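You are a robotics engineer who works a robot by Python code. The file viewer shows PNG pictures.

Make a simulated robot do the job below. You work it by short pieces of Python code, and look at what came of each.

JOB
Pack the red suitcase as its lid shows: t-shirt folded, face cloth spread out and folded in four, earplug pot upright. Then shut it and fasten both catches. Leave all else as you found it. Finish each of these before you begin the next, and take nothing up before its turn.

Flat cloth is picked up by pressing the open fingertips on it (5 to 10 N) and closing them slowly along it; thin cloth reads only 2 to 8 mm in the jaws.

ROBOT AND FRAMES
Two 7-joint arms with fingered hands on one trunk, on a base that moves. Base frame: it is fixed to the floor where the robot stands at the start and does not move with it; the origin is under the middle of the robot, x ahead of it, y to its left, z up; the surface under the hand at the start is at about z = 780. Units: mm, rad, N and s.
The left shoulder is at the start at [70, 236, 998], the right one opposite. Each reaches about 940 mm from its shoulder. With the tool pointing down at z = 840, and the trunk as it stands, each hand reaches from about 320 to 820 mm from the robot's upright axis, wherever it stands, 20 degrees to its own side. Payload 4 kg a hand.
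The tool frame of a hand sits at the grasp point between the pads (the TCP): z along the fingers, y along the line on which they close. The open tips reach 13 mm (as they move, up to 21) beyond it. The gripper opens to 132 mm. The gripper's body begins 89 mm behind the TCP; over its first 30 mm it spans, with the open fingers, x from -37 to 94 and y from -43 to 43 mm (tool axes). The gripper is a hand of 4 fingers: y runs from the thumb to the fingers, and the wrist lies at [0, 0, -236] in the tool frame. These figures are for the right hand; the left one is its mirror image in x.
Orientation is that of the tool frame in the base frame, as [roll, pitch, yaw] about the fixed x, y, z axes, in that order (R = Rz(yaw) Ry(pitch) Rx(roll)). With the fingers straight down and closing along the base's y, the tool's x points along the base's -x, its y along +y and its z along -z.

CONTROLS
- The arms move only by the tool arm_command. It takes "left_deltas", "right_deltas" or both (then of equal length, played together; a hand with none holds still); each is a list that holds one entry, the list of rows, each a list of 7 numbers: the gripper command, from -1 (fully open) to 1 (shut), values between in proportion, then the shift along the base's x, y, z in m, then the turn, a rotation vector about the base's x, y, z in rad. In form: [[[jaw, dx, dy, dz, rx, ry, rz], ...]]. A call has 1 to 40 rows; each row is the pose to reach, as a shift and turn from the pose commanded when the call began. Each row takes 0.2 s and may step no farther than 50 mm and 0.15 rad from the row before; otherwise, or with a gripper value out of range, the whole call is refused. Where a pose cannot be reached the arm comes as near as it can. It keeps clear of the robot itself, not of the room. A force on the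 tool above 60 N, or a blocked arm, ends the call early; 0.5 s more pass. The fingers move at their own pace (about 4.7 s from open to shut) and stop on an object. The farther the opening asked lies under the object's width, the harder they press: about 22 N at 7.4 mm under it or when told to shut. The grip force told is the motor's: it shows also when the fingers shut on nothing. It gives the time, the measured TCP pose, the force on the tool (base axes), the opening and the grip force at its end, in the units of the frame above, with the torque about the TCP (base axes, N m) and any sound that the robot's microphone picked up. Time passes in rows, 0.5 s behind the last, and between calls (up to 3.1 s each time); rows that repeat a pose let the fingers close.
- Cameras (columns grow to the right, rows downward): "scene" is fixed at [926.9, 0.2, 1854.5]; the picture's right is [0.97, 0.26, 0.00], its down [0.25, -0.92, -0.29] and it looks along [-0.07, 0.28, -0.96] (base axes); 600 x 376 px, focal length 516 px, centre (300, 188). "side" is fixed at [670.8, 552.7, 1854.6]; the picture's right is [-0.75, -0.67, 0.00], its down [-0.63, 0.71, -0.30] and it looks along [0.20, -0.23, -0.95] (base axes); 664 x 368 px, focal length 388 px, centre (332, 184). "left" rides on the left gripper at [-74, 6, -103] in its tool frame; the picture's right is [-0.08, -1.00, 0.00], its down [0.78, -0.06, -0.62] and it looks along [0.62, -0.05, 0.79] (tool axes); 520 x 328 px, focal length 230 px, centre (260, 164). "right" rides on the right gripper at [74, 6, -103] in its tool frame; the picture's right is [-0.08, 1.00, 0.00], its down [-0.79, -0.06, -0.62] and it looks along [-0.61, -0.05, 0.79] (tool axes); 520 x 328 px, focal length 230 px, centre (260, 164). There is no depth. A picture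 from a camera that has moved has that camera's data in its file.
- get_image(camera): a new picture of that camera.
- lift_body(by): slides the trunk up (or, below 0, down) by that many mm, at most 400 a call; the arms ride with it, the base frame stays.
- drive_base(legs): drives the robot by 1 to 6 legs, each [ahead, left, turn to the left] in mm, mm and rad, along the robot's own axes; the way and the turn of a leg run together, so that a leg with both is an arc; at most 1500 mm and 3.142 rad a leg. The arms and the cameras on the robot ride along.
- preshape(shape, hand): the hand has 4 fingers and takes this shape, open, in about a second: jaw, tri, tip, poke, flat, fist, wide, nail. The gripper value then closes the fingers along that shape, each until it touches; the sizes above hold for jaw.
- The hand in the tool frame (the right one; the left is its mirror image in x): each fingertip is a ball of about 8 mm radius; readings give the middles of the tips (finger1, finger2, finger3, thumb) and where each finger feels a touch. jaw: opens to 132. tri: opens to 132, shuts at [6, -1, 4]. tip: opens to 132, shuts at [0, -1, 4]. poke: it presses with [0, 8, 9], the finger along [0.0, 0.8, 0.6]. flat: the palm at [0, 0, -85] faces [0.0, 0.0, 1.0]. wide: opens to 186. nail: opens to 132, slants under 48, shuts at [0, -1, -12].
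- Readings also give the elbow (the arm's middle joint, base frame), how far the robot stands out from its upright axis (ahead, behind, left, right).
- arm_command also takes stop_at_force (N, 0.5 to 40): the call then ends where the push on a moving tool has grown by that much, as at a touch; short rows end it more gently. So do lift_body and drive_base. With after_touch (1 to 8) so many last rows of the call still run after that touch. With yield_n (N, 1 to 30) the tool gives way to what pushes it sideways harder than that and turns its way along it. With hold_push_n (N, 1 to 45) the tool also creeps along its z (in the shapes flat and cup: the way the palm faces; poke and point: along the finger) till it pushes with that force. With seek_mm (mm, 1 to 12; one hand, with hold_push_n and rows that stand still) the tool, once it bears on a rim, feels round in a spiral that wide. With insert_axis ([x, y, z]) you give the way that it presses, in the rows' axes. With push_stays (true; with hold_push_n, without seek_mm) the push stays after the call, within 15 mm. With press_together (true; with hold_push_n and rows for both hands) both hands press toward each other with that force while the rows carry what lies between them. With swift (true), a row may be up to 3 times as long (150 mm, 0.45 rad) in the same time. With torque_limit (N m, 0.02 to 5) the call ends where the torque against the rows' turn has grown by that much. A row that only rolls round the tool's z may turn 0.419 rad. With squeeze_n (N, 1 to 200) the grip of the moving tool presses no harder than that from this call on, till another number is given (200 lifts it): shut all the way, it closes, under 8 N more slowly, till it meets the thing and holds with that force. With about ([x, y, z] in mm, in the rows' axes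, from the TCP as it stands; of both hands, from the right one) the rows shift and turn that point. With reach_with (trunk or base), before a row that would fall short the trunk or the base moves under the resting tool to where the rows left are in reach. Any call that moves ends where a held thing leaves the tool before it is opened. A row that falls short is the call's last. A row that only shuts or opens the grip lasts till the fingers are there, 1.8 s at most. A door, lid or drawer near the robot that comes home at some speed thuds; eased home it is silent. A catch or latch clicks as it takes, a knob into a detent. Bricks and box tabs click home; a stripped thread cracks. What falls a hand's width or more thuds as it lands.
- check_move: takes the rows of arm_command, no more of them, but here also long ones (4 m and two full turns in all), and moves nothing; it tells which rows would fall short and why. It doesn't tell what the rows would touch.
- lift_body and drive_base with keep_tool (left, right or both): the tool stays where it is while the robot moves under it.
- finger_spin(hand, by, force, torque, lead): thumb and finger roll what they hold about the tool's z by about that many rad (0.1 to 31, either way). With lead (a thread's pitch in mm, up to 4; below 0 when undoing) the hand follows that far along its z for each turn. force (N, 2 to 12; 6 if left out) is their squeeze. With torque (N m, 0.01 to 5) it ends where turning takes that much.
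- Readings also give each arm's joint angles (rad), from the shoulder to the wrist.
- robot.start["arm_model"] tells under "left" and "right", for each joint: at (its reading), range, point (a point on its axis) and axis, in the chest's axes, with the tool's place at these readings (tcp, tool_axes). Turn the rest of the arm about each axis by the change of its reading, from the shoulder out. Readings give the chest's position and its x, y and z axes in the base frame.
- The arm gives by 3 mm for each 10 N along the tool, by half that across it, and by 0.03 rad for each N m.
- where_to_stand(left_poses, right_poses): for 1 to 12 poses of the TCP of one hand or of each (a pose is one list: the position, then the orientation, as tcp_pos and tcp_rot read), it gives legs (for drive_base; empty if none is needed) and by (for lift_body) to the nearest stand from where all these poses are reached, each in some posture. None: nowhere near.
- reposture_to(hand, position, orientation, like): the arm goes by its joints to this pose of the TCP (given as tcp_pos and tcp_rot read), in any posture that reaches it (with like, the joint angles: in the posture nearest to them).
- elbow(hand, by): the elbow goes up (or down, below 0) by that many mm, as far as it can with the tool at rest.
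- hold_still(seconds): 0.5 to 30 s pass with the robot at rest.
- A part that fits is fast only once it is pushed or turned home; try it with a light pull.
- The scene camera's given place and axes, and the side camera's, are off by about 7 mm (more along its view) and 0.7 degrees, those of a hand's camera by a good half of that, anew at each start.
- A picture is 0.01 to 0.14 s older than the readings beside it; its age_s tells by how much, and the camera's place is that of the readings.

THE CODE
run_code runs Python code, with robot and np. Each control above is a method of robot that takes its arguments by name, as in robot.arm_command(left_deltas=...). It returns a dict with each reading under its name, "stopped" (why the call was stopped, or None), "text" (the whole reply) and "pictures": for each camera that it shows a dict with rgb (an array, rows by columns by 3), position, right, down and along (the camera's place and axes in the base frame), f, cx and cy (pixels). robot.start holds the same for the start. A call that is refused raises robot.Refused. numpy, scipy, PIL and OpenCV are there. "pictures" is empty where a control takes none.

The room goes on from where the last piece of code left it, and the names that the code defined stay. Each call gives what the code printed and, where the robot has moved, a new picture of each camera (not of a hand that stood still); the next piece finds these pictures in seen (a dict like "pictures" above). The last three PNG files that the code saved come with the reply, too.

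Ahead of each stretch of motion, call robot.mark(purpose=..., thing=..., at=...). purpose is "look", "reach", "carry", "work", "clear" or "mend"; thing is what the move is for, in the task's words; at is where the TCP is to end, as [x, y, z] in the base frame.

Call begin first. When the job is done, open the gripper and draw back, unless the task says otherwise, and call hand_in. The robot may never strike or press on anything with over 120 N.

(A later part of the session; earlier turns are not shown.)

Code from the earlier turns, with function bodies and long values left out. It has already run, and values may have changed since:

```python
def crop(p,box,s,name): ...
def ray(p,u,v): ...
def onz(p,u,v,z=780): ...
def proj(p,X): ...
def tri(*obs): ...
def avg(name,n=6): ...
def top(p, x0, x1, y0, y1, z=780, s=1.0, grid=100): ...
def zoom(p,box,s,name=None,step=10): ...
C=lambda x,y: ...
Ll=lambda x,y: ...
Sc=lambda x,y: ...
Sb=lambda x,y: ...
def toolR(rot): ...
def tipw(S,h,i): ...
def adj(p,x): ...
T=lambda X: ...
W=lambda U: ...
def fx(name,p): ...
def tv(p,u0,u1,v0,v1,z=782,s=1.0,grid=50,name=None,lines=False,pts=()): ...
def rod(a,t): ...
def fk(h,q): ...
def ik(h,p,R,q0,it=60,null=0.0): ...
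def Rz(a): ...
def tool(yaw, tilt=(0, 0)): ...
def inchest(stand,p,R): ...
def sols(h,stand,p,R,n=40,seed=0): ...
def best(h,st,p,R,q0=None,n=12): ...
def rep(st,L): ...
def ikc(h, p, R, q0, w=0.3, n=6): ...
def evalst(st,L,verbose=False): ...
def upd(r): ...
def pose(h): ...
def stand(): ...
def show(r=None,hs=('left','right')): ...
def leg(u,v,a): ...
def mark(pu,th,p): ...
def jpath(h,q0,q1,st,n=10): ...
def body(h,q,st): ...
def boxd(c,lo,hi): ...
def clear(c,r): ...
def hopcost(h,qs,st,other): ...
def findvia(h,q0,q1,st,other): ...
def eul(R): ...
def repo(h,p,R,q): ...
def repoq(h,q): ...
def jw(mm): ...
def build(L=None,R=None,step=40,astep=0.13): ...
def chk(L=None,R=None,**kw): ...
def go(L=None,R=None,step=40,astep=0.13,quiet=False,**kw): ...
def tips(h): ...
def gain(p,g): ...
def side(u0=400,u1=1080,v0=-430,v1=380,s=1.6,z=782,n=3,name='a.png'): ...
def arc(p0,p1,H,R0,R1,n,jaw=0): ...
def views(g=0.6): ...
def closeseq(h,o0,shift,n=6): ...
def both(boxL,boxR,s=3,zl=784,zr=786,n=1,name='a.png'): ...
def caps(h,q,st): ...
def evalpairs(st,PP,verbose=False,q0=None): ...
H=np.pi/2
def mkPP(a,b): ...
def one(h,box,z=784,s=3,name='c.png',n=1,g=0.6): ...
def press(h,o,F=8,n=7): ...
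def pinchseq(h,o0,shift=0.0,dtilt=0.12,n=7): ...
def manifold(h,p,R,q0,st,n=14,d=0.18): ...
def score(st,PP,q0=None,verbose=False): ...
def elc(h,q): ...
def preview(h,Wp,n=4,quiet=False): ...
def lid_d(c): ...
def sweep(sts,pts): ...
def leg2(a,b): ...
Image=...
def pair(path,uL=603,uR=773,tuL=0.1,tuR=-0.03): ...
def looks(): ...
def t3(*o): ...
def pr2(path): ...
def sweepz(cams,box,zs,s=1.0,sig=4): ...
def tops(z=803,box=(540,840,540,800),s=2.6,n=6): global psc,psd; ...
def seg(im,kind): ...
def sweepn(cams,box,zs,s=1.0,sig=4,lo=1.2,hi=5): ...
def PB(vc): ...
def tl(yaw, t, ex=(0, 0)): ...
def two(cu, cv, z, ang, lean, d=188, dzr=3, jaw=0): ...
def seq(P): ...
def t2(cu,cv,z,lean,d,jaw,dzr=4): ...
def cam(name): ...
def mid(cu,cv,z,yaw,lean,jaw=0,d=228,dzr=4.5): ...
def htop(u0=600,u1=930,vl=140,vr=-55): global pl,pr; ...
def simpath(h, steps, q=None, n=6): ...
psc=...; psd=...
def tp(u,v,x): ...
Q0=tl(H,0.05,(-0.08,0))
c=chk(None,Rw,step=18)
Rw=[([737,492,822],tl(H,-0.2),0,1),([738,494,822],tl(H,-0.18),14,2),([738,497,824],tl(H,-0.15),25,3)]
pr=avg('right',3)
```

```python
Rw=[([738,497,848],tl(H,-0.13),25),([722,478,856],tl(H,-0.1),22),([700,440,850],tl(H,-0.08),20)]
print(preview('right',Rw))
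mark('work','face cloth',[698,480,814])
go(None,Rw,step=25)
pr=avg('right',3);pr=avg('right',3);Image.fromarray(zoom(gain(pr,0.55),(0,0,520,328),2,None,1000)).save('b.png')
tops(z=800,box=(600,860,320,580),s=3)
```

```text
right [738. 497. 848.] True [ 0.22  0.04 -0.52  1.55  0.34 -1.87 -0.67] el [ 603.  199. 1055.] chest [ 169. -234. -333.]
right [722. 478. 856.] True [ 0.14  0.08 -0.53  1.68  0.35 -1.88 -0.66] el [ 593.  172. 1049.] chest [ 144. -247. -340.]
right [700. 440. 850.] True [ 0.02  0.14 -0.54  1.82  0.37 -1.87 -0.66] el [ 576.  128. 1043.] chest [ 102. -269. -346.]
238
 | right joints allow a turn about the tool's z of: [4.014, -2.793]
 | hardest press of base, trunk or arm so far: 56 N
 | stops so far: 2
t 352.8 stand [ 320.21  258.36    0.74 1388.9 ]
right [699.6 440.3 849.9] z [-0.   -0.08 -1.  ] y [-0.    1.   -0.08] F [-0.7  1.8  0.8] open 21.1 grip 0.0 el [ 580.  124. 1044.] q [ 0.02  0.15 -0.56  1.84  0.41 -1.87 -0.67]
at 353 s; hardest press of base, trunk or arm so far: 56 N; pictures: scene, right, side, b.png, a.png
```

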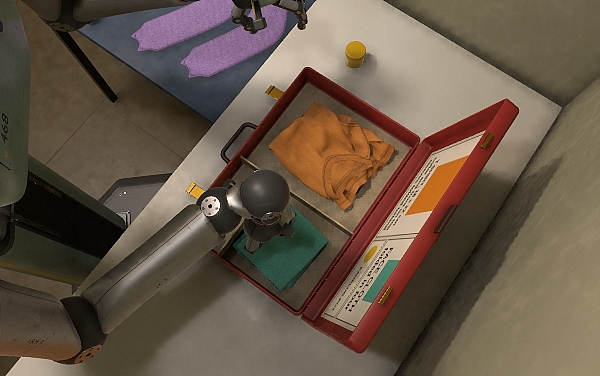

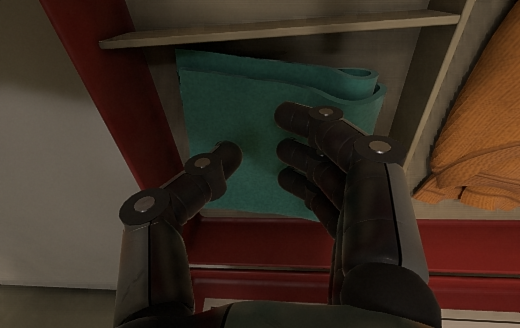

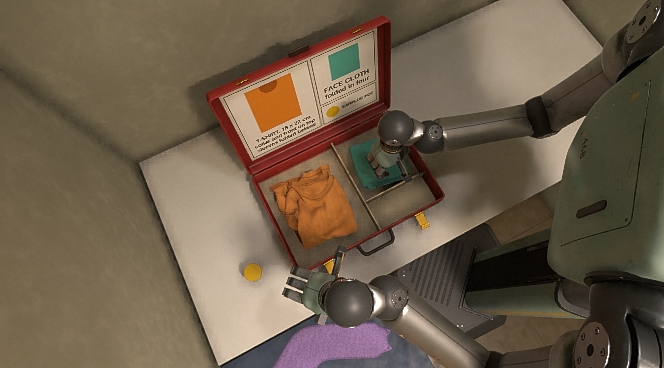

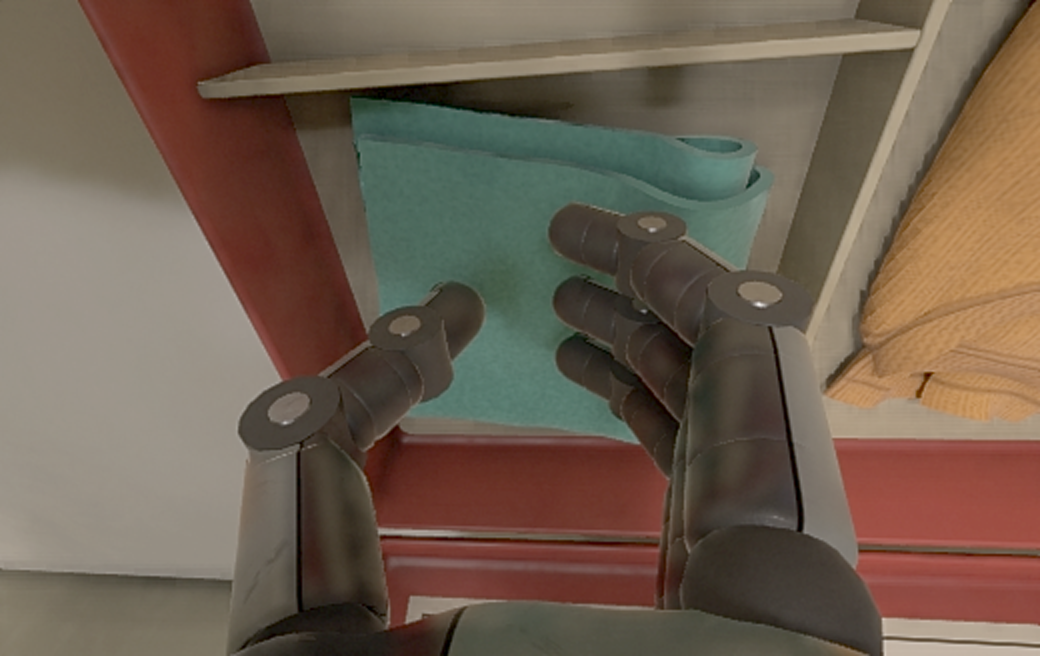

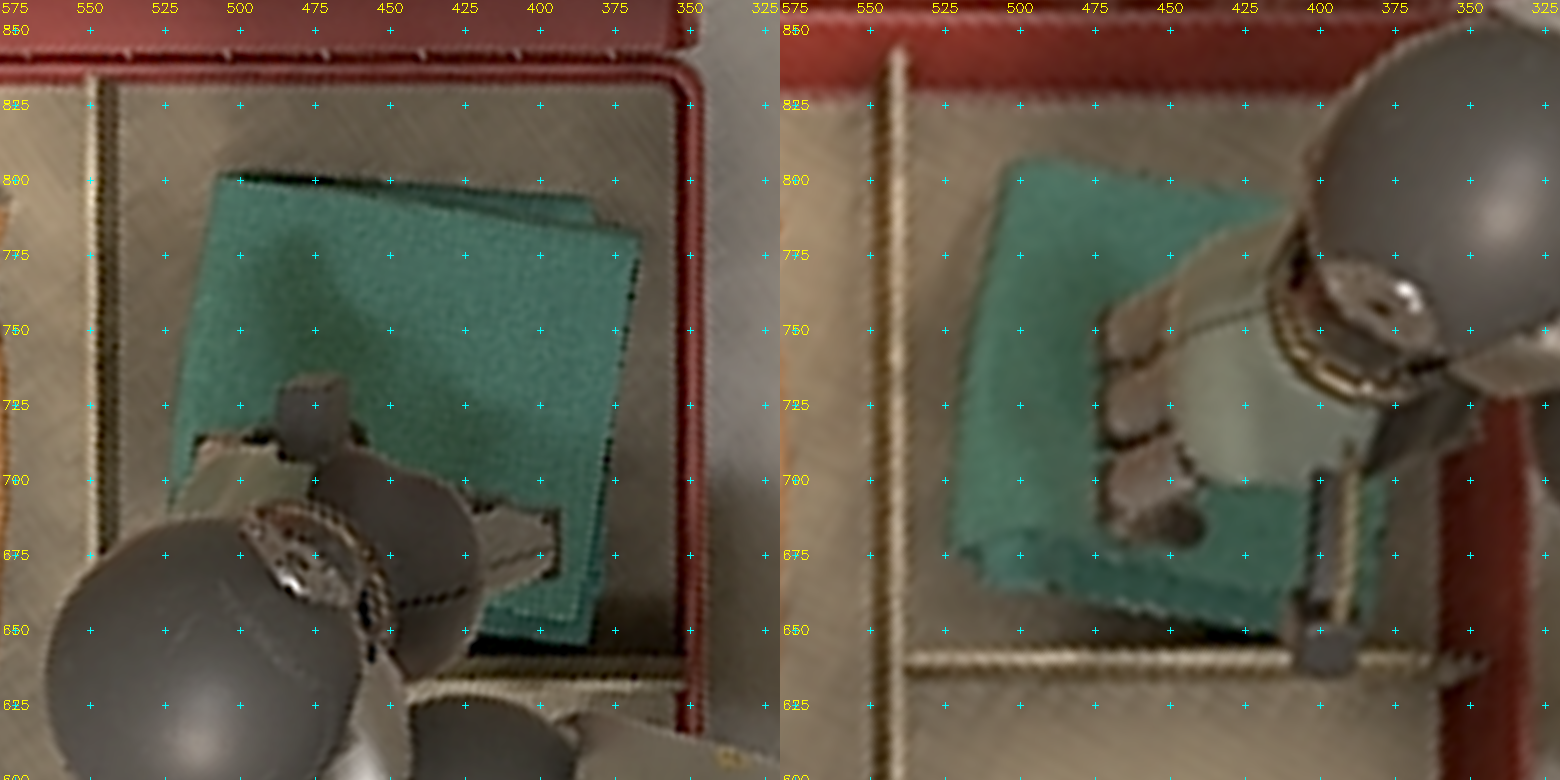

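```python
a=zoom(gain(psc,0.6),(222,200,336,300),9,None,10);Image.fromarray(a).save('a.png')
a=zoom(gain(psd,0.6),(340,135,420,200),12,None,10);Image.fromarray(a).save('c.png')
a=zoom(gain(pr,0.5),(165,35,400,125),6,None,10);Image.fromarray(a).save('b.png')
```

```text
at 353 s; hardest press of base, trunk or arm so far: 56 N; pictures: a.png, c.png, b.png
```

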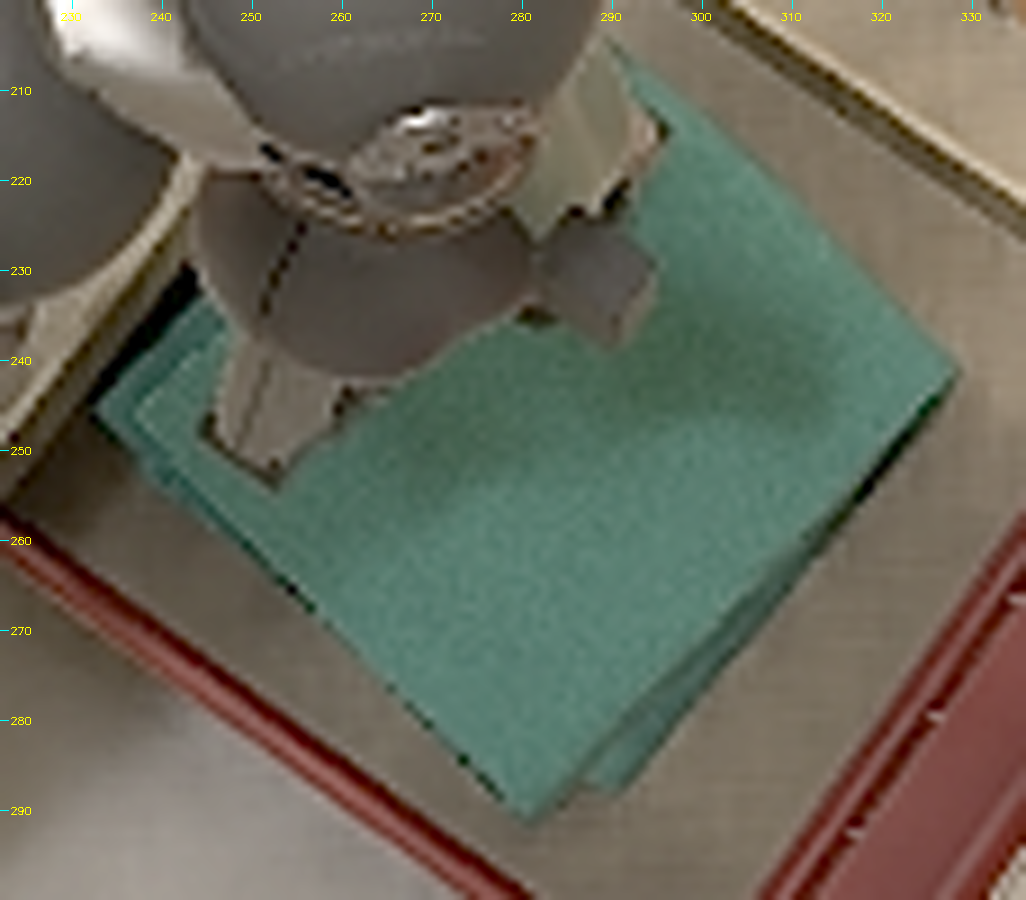

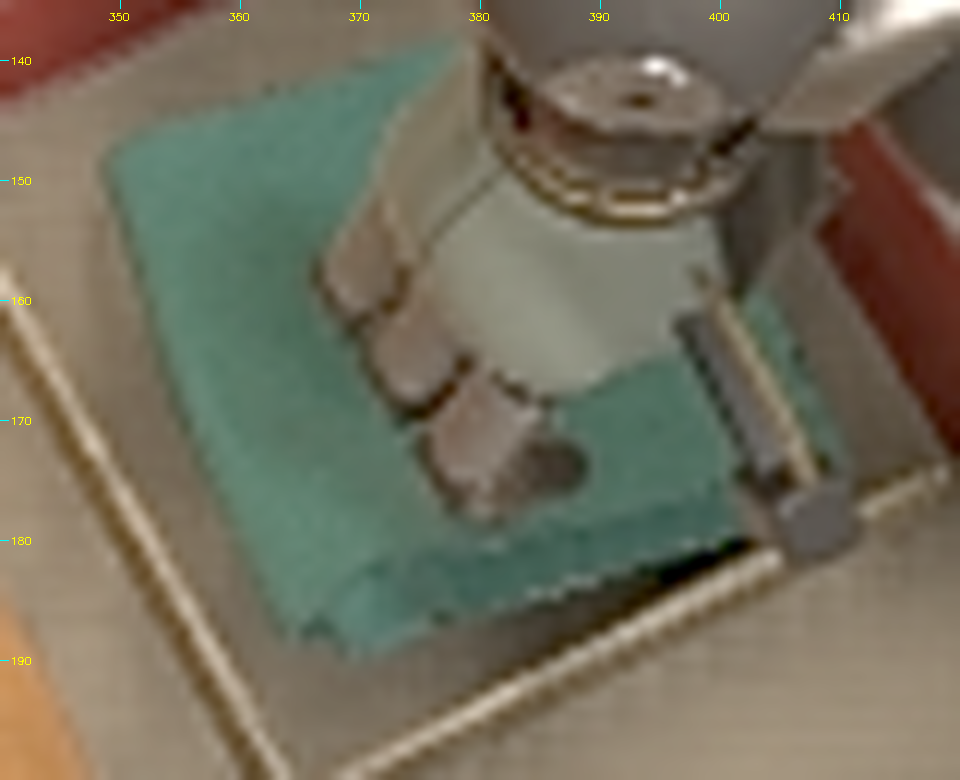

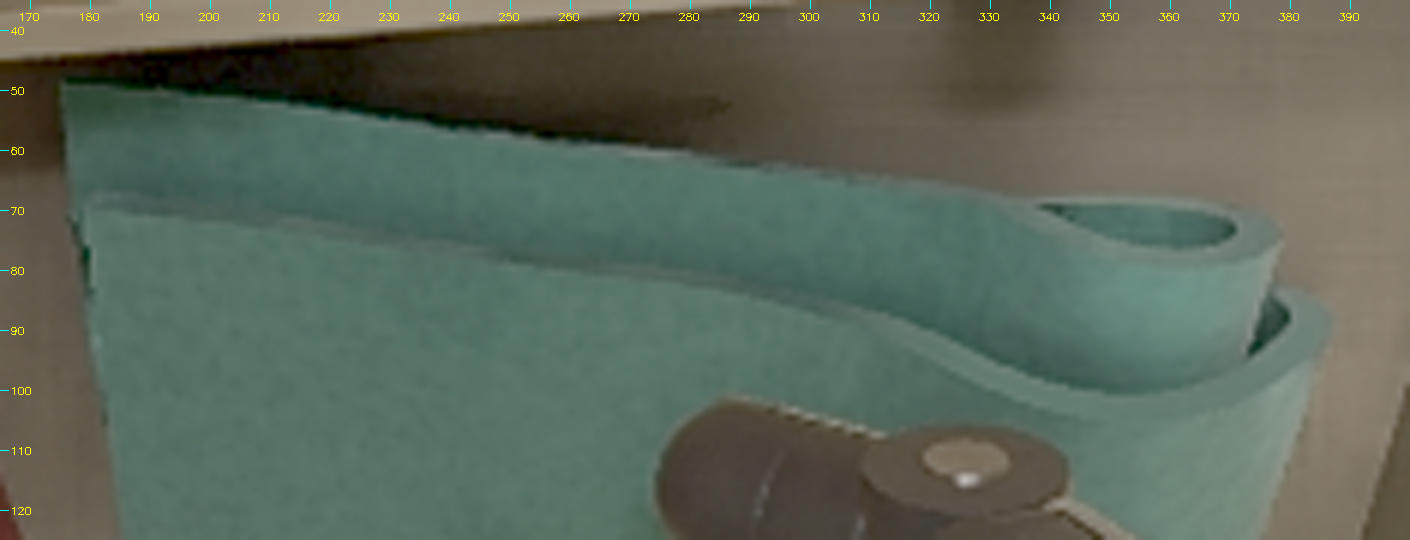

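```python
Q=tl(H-0.12,-0.08)
Rw=[([703,468,842],Q,20),([705,484,822],Q,20)]
mark('work','face cloth',[705,485,811])
go(None,Rw,step=25,quiet=True)
r=go(None,[([705,485,803],Q,20,5)],stop_at_force=4)
pr=avg('right',3);Image.fromarray(zoom(gain(pr,0.55),(0,0,520,328),2,None,1000)).save('b.png')
psc=fx('scene',avg('scene',8));psd=fx('side',avg('side',8));pl=avg('left',4)
a=zoom(gain(psc,0.8),(335,25,385,80),12,None,10);b=zoom(gain(psd,0.8),(228,245,278,300),12,None,10);c=zoom(gain(pl,0.8),(135,20,215,108),7.5,None,10)
Image.fromarray(np.hstack([a,b,c])).save('a.png')
```

```text
STOPPED stopped in row 5 (right hand): the force on the tool changed by as much as was asked; the commanded pose now lies on the row's line, as far along as the tool got
 | right joints allow a turn about the tool's z of: [4.189, -3.316]
 | hardest press of base, trunk or arm so far: 56 N
 | stops so far: 2
 | stopped in row 5 (right hand): the force on the tool changed by as much as was asked; the commanded pose now lies on the row's line, as far along as the tool got
t 355.5 stand [ 320.18  258.46    0.74 1388.8 ]
right [704.9 484.6 813.2] z [-0.01 -0.08 -1.  ] y [ 0.12  0.99 -0.08] F [0.1 0.5 2.4] open 20.8 grip 0.1 el [ 577.  171. 1046.] q [ 0.1   0.04 -0.56  1.6   0.43 -1.76 -0.59]
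at 356 s; hardest press of base, trunk or arm so far: 56 N; pictures: scene, right, side, b.png, a.png
```

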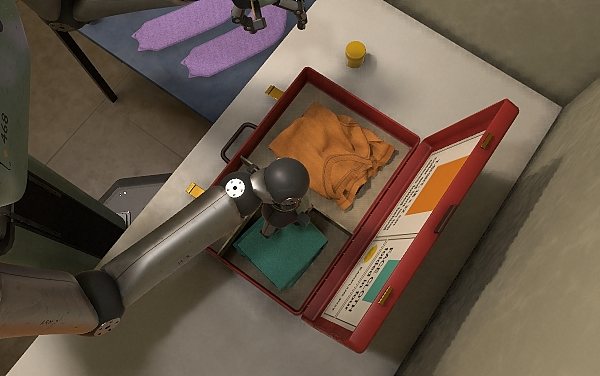

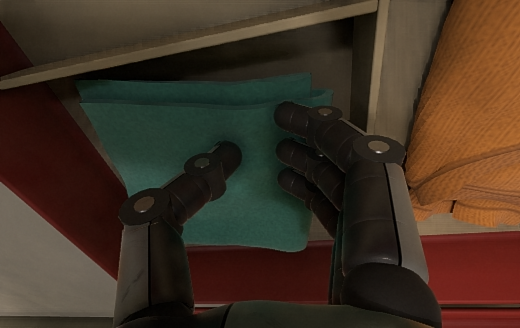

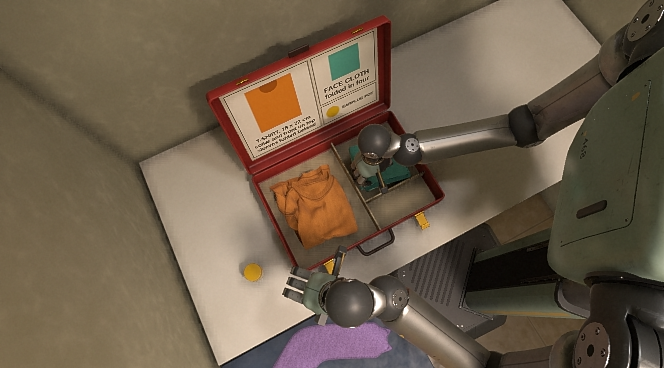

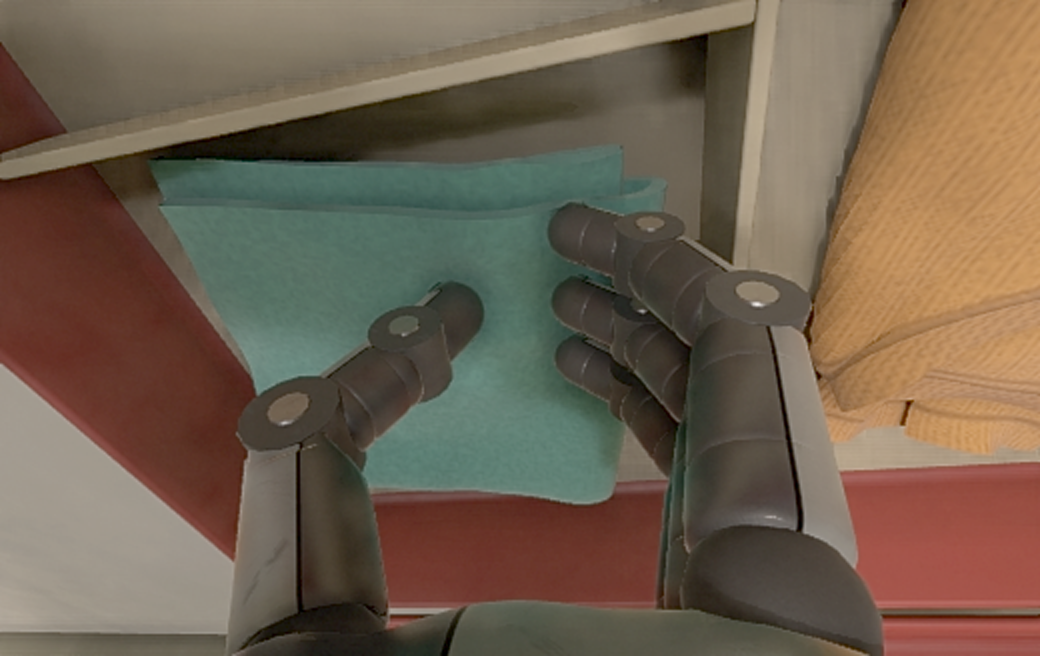

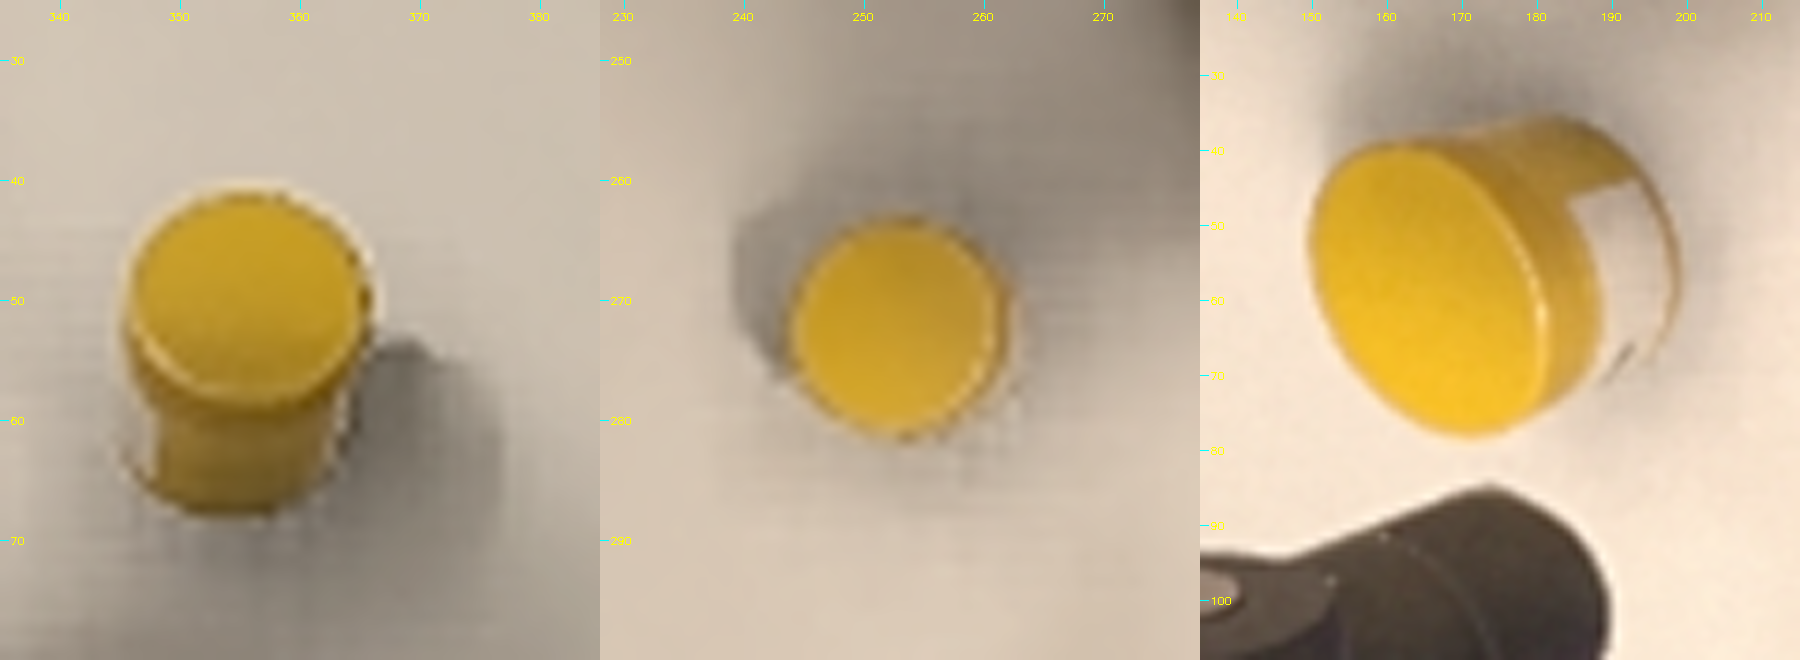

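```python
Rw=[([705,484,850],tl(H-0.12,-0.04),24),([700,420,905],tl(H-0.3,0.05),45),([670,270,950],tl(0.9,0.2),70)]
print(preview('right',Rw))
c=chk(None,Rw)
if 'every row' in c['text']:
    mark('clear','face cloth',Rw[-1][0])
    go(None,Rw)
    tops(z=800,box=(530,850,330,810),s=1.9,n=8)
    print('pot top',t3((psc,355.8,49.5),(psd,252.7,272.3)),t3((psc,355.8,49.5),(psd,252.7,272.3),(pl,165.3,58.3)))
    print(T(onz(pl,165.3,58.3,827)))
```

```text
right [705. 484. 850.] True [ 0.1   0.07 -0.56  1.71  0.43 -1.83 -0.59] el [ 581.  164. 1046.] chest [ 129. -245. -343.]
right [700. 420. 905.] True [-0.05  0.22 -0.53  2.07  0.52 -1.91 -0.47] el [ 579.   91. 1046.] chest [  79. -298. -343.]
right [670. 270. 950.] False [-0.03  0.89 -1.1   2.51  1.47 -1.74 -0.34] el [ 703.  -53. 1147.] chest [  74. -488. -242.]
-1
rows 8
right hand would fall short: row 8 (row 8: joint 4 at its end (1 is at the shoulder); short by 26.0 mm and 0.07 rad; the last pose is in reach with the trunk moved by 50.0 mm; with reach_with the robot looks for a place from which the rows are in reach)
right fingertips at the last pose, as now bent (base frame): [[726.0, 45.0, 947.0], [738.0, 26.0, 947.0], [750.0, 6.0, 947.0], [706.0, 6.0, 942.0]]
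at 356 s; hardest press of base, trunk or arm so far: 56 N; pictures: scene, side
```

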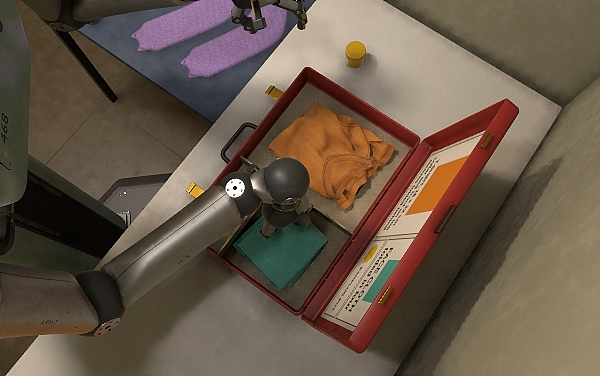

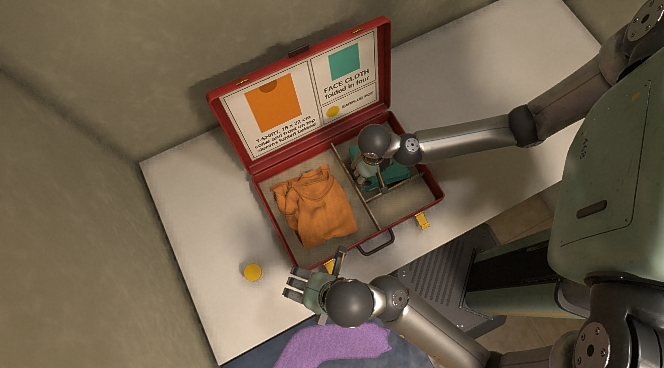

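```python
Rw=[([705,484,850],tl(H-0.12,-0.04),24),([718,420,895],tl(H-0.2,0.03),45),([745,260,925],tl(1.1,0.1),70)]
print(preview('right',Rw))
c=chk(None,Rw)
if 'every row' in c['text']:
    mark('clear','face cloth',Rw[-1][0])
    go(None,Rw)
    tops(z=800,box=(530,850,330,810),s=1.9,n=8)
    print('pot top',t3((psc,355.8,49.5),(psd,252.7,272.3)),t3((psc,355.8,49.5),(psd,252.7,272.3),(pl,165.3,58.3)))
    print(T(onz(pl,165.3,58.3,827)))
```

```text
right [705. 484. 850.] True [ 0.1   0.07 -0.56  1.71  0.43 -1.83 -0.59] el [ 581.  164. 1046.] chest [ 129. -245. -343.]
right [718. 420. 895.] True [-0.04  0.18 -0.46  2.01  0.48 -1.9  -0.61] el [ 574.  102. 1044.] chest [  82. -286. -345.]
right [745. 260. 925.] True [-0.41  0.23 -0.07  2.35  0.68 -1.89 -0.84] el [ 502.    0. 1066.] chest [ -39. -314. -323.]
237
rows 8
every row is in reach
right fingertips at the last pose, as now bent (base frame): [[787.0, 10.0, 921.0], [802.0, -7.0, 921.0], [818.0, -24.0, 921.0], [774.0, -33.0, 919.0]]
 | right joints allow a turn about the tool's z of: [3.84, -2.269]
 | hardest press of base, trunk or arm so far: 56 N
 | stops so far: 2
t 358.2 stand [ 320.12  258.33    0.74 1389.2 ]
right [744.5 259.5 924. ] z [ 0.05  0.09 -1.  ] y [0.45 0.89 0.1 ] F [-0.3  0.6  0.3] open 69.4 grip 0.1 el [ 501.   -3. 1068.] q [-0.43  0.23 -0.08  2.36  0.68 -1.88 -0.84]
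pot top (array([605., 895., 829.]), [0.0, 0.0]) (array([603., 898., 821.]), [1.3, 4.2, 4.5])
[596.35 894.36 827.  ]
at 358 s; hardest press of base, trunk or arm so far: 56 N; pictures: scene, right, side, a.png
```

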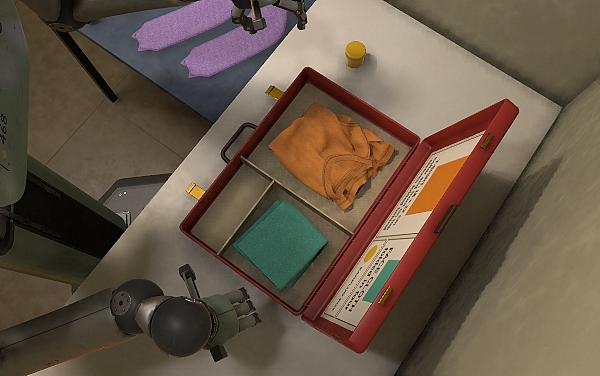

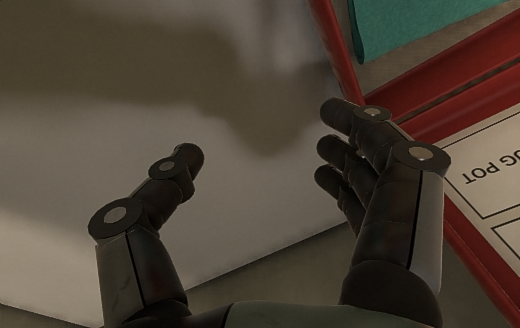

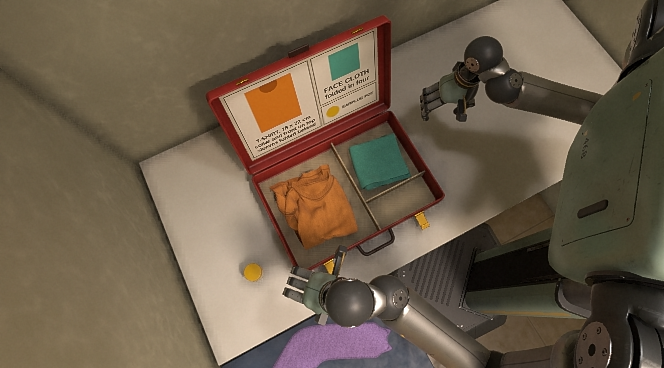

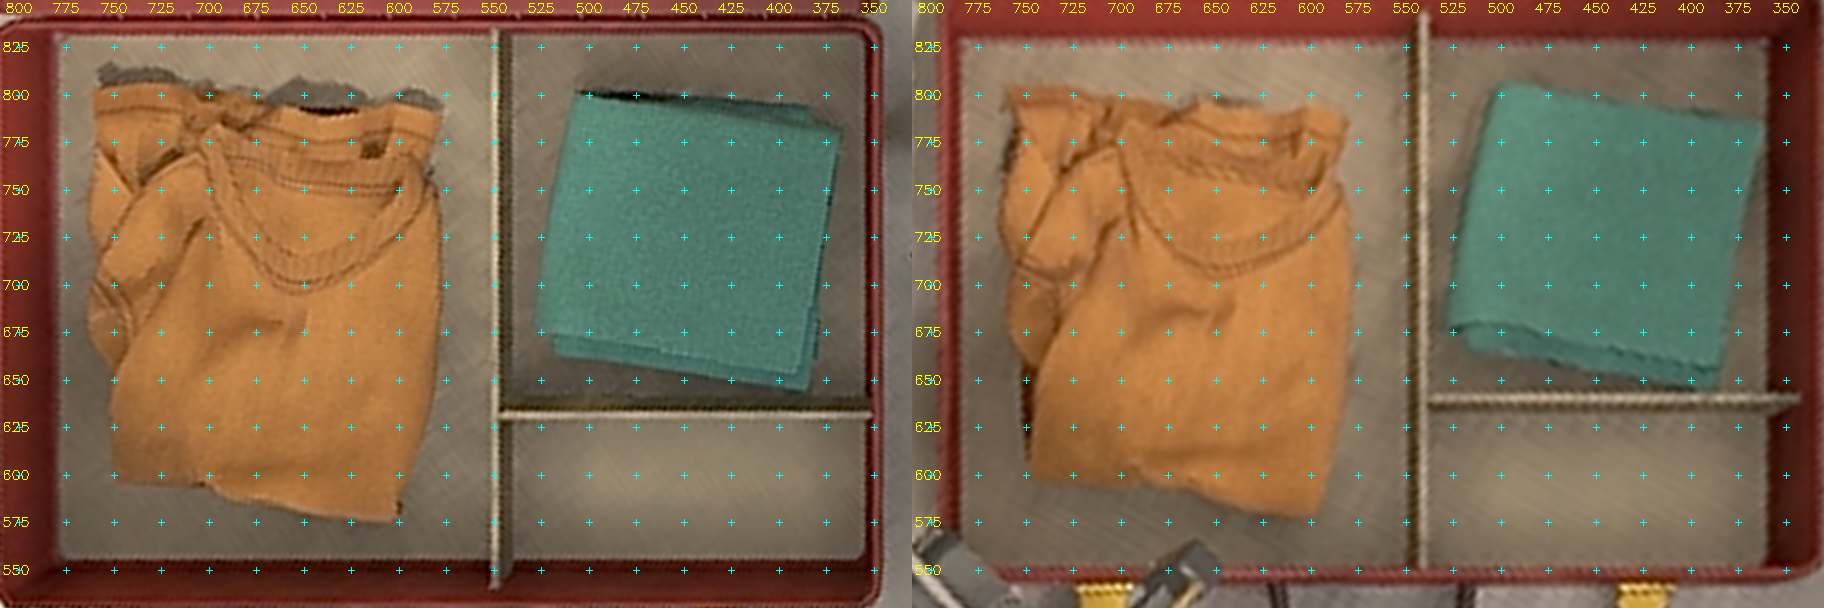

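```python
psc=fx('scene',avg('scene',16));psd=fx('side',avg('side',16))
a=zoom(gain(psc,0.55),(365,90,530,360),5,None,10);Image.fromarray(a).save('a.png')
a=zoom(gain(psd,0.55),(200,8,400,110),8,None,10);Image.fromarray(a).save('b.png')
a=zoom(gain(psc,0.55),(420,190,470,245),14,None,5);b=zoom(gain(psd,0.55),(275,30,325,85),14,None,5);Image.fromarray(np.hstack([a,b])).save('c.png')
```

```text
at 358 s; hardest press of base, trunk or arm so far: 56 N; pictures: a.png, b.png, c.png
```

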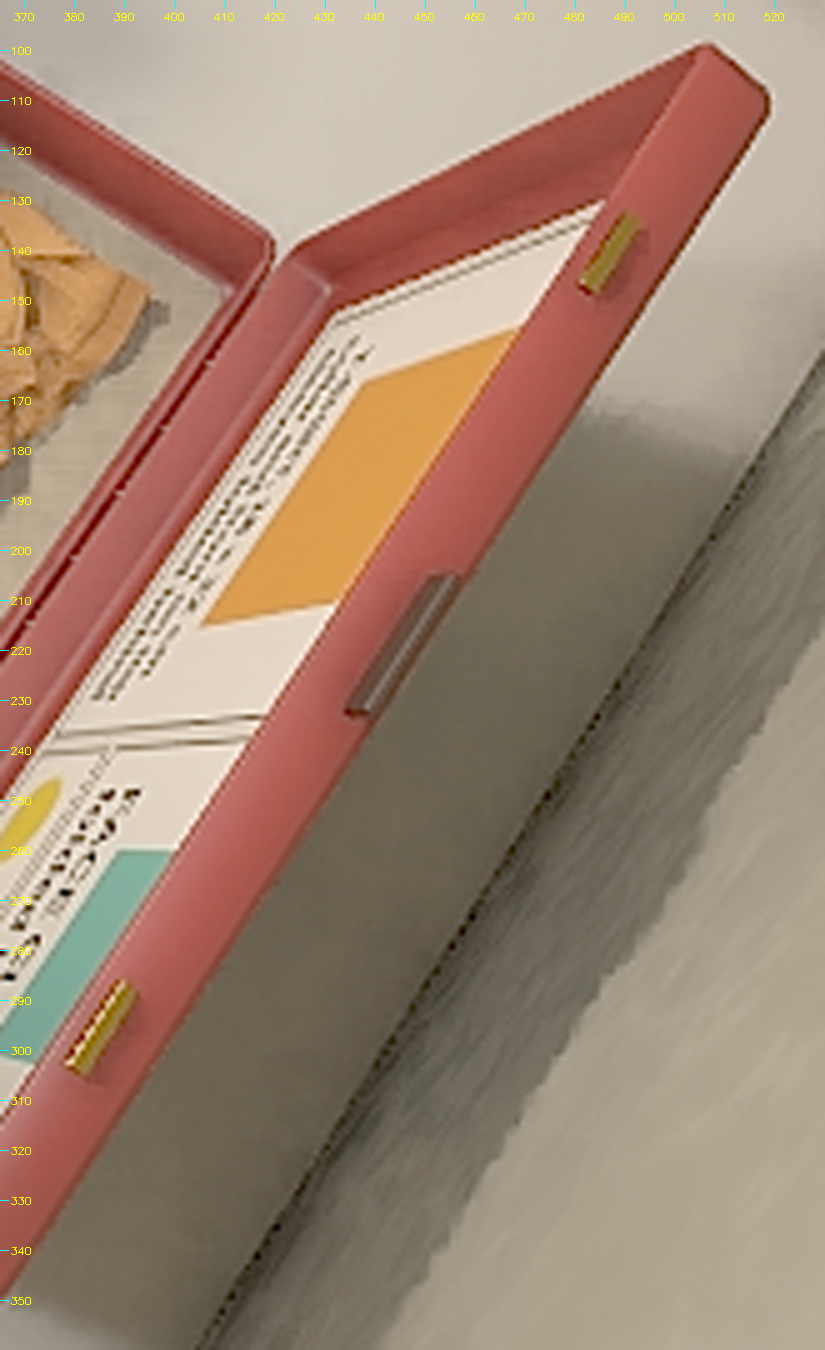

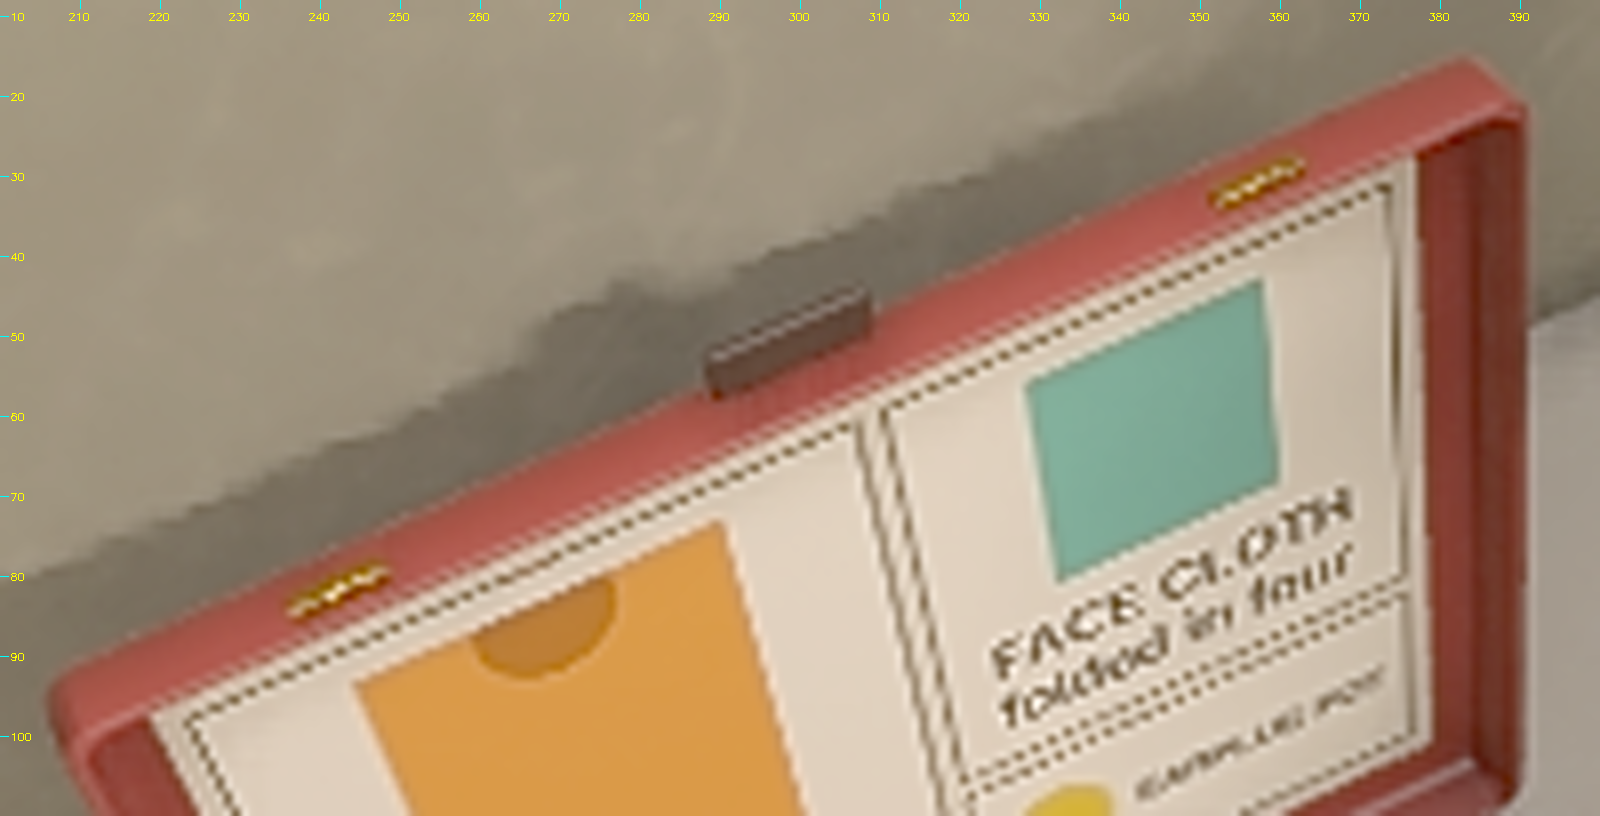

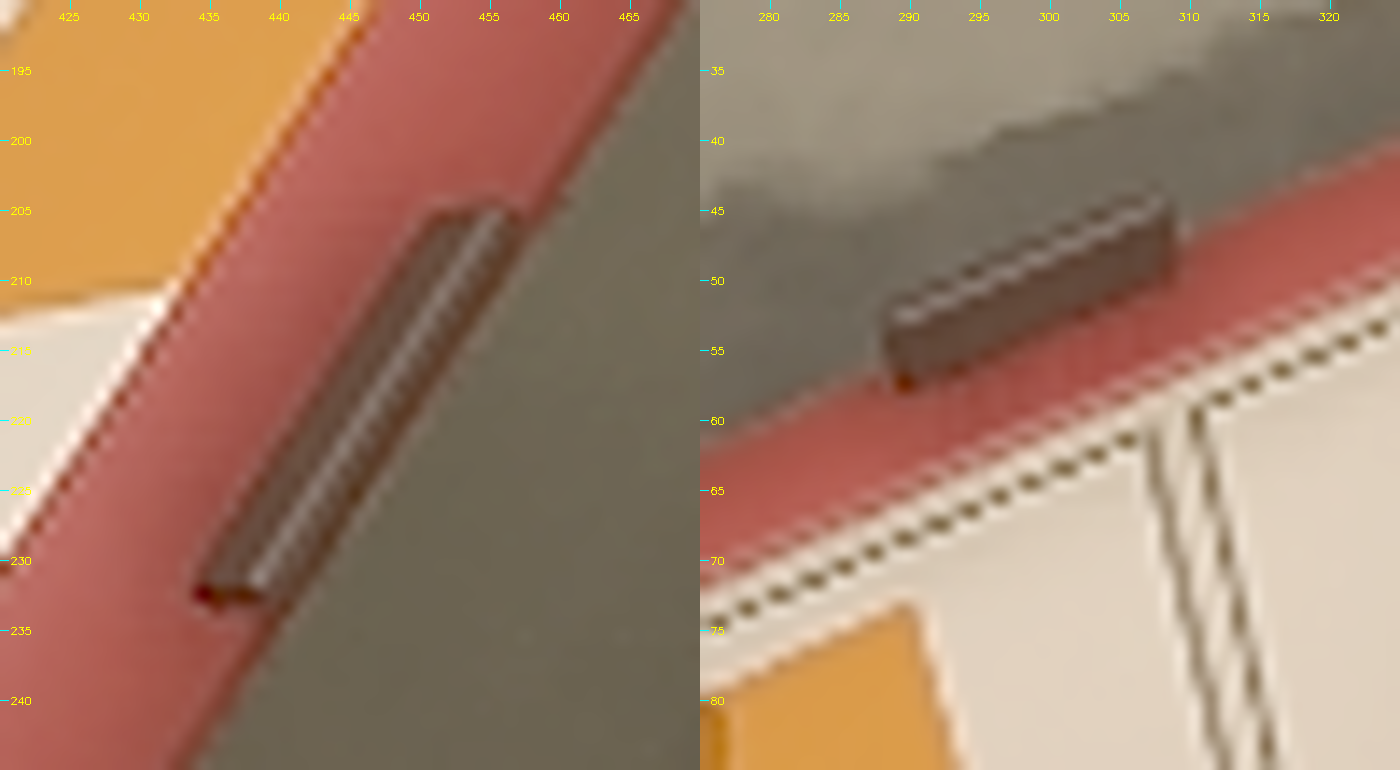

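```python
def t3f(*o):
    X,e=tri(*o);return T(X).round(1),e
print('tab top L',t3f((psc,455,205.3),(psd,288.6,53)))
print('tab top R',t3f((psc,438,232),(psd,308,44.3)))
print('tab root L',t3f((psc,450.7,205),(psd,289.5,58)))
print('tab root R',t3f((psc,433.8,232.3),(psd,309.3,49.5)))
print('keeper L',t3f((psc,487.3,140.5),(psd,242.3,81.7)))
print('keeper R',t3f((psc,385.3,295.2),(psd,357.3,30.7)))
# lines along v: intersect the two view planes in the u-z section
def ray(p,u,v):
    d=p['along']+p['right']*(u-p['cx'])/p['f']+p['down']*(v-p['cy'])/p['f'];return T(p['position']),T(d)
def uz(a,b):
    (o1,d1),(o2,d2)=ray(*a),ray(*b);A=np.array([[d1[0],-d2[0]],[d1[2],-d2[2]]]);s=np.linalg.solve(A,(o2-o1)[[0,2]]);return (o1+d1*s[0]).round(1),(o2+d2*s[1]).round(1)
print('rim edge',uz((psc,432.3,210.5),(psd,303,60)))
print('back edge',uz((psc,458,206),(psd,311,47)))
```

```text
tab top L (array([ 938.9,  593. , 1143.9]), [0.4, 0.4])
tab top R (array([ 939.4,  546. , 1143.6]), [0.5, 0.5])
tab root L (array([ 934.8,  594.2, 1132.2]), [0.3, 0.3])
tab root R (array([ 935.8,  546. , 1130.3]), [0.0, 0.0])
keeper L (array([ 927.3,  709.7, 1135.2]), [0.5, 0.5])
keeper R (array([ 927. ,  430.7, 1134.9]), [0.1, 0.1])
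rim edge (array([ 917.2,  571.7, 1131.7]), array([ 917.2,  570.6, 1131.7]))
back edge (array([ 945. ,  602.4, 1122.9]), array([ 945. ,  537.6, 1122.9]))
at 358 s; hardest press of base, trunk or arm so far: 56 N; pictures: none, as the robot has not moved
```

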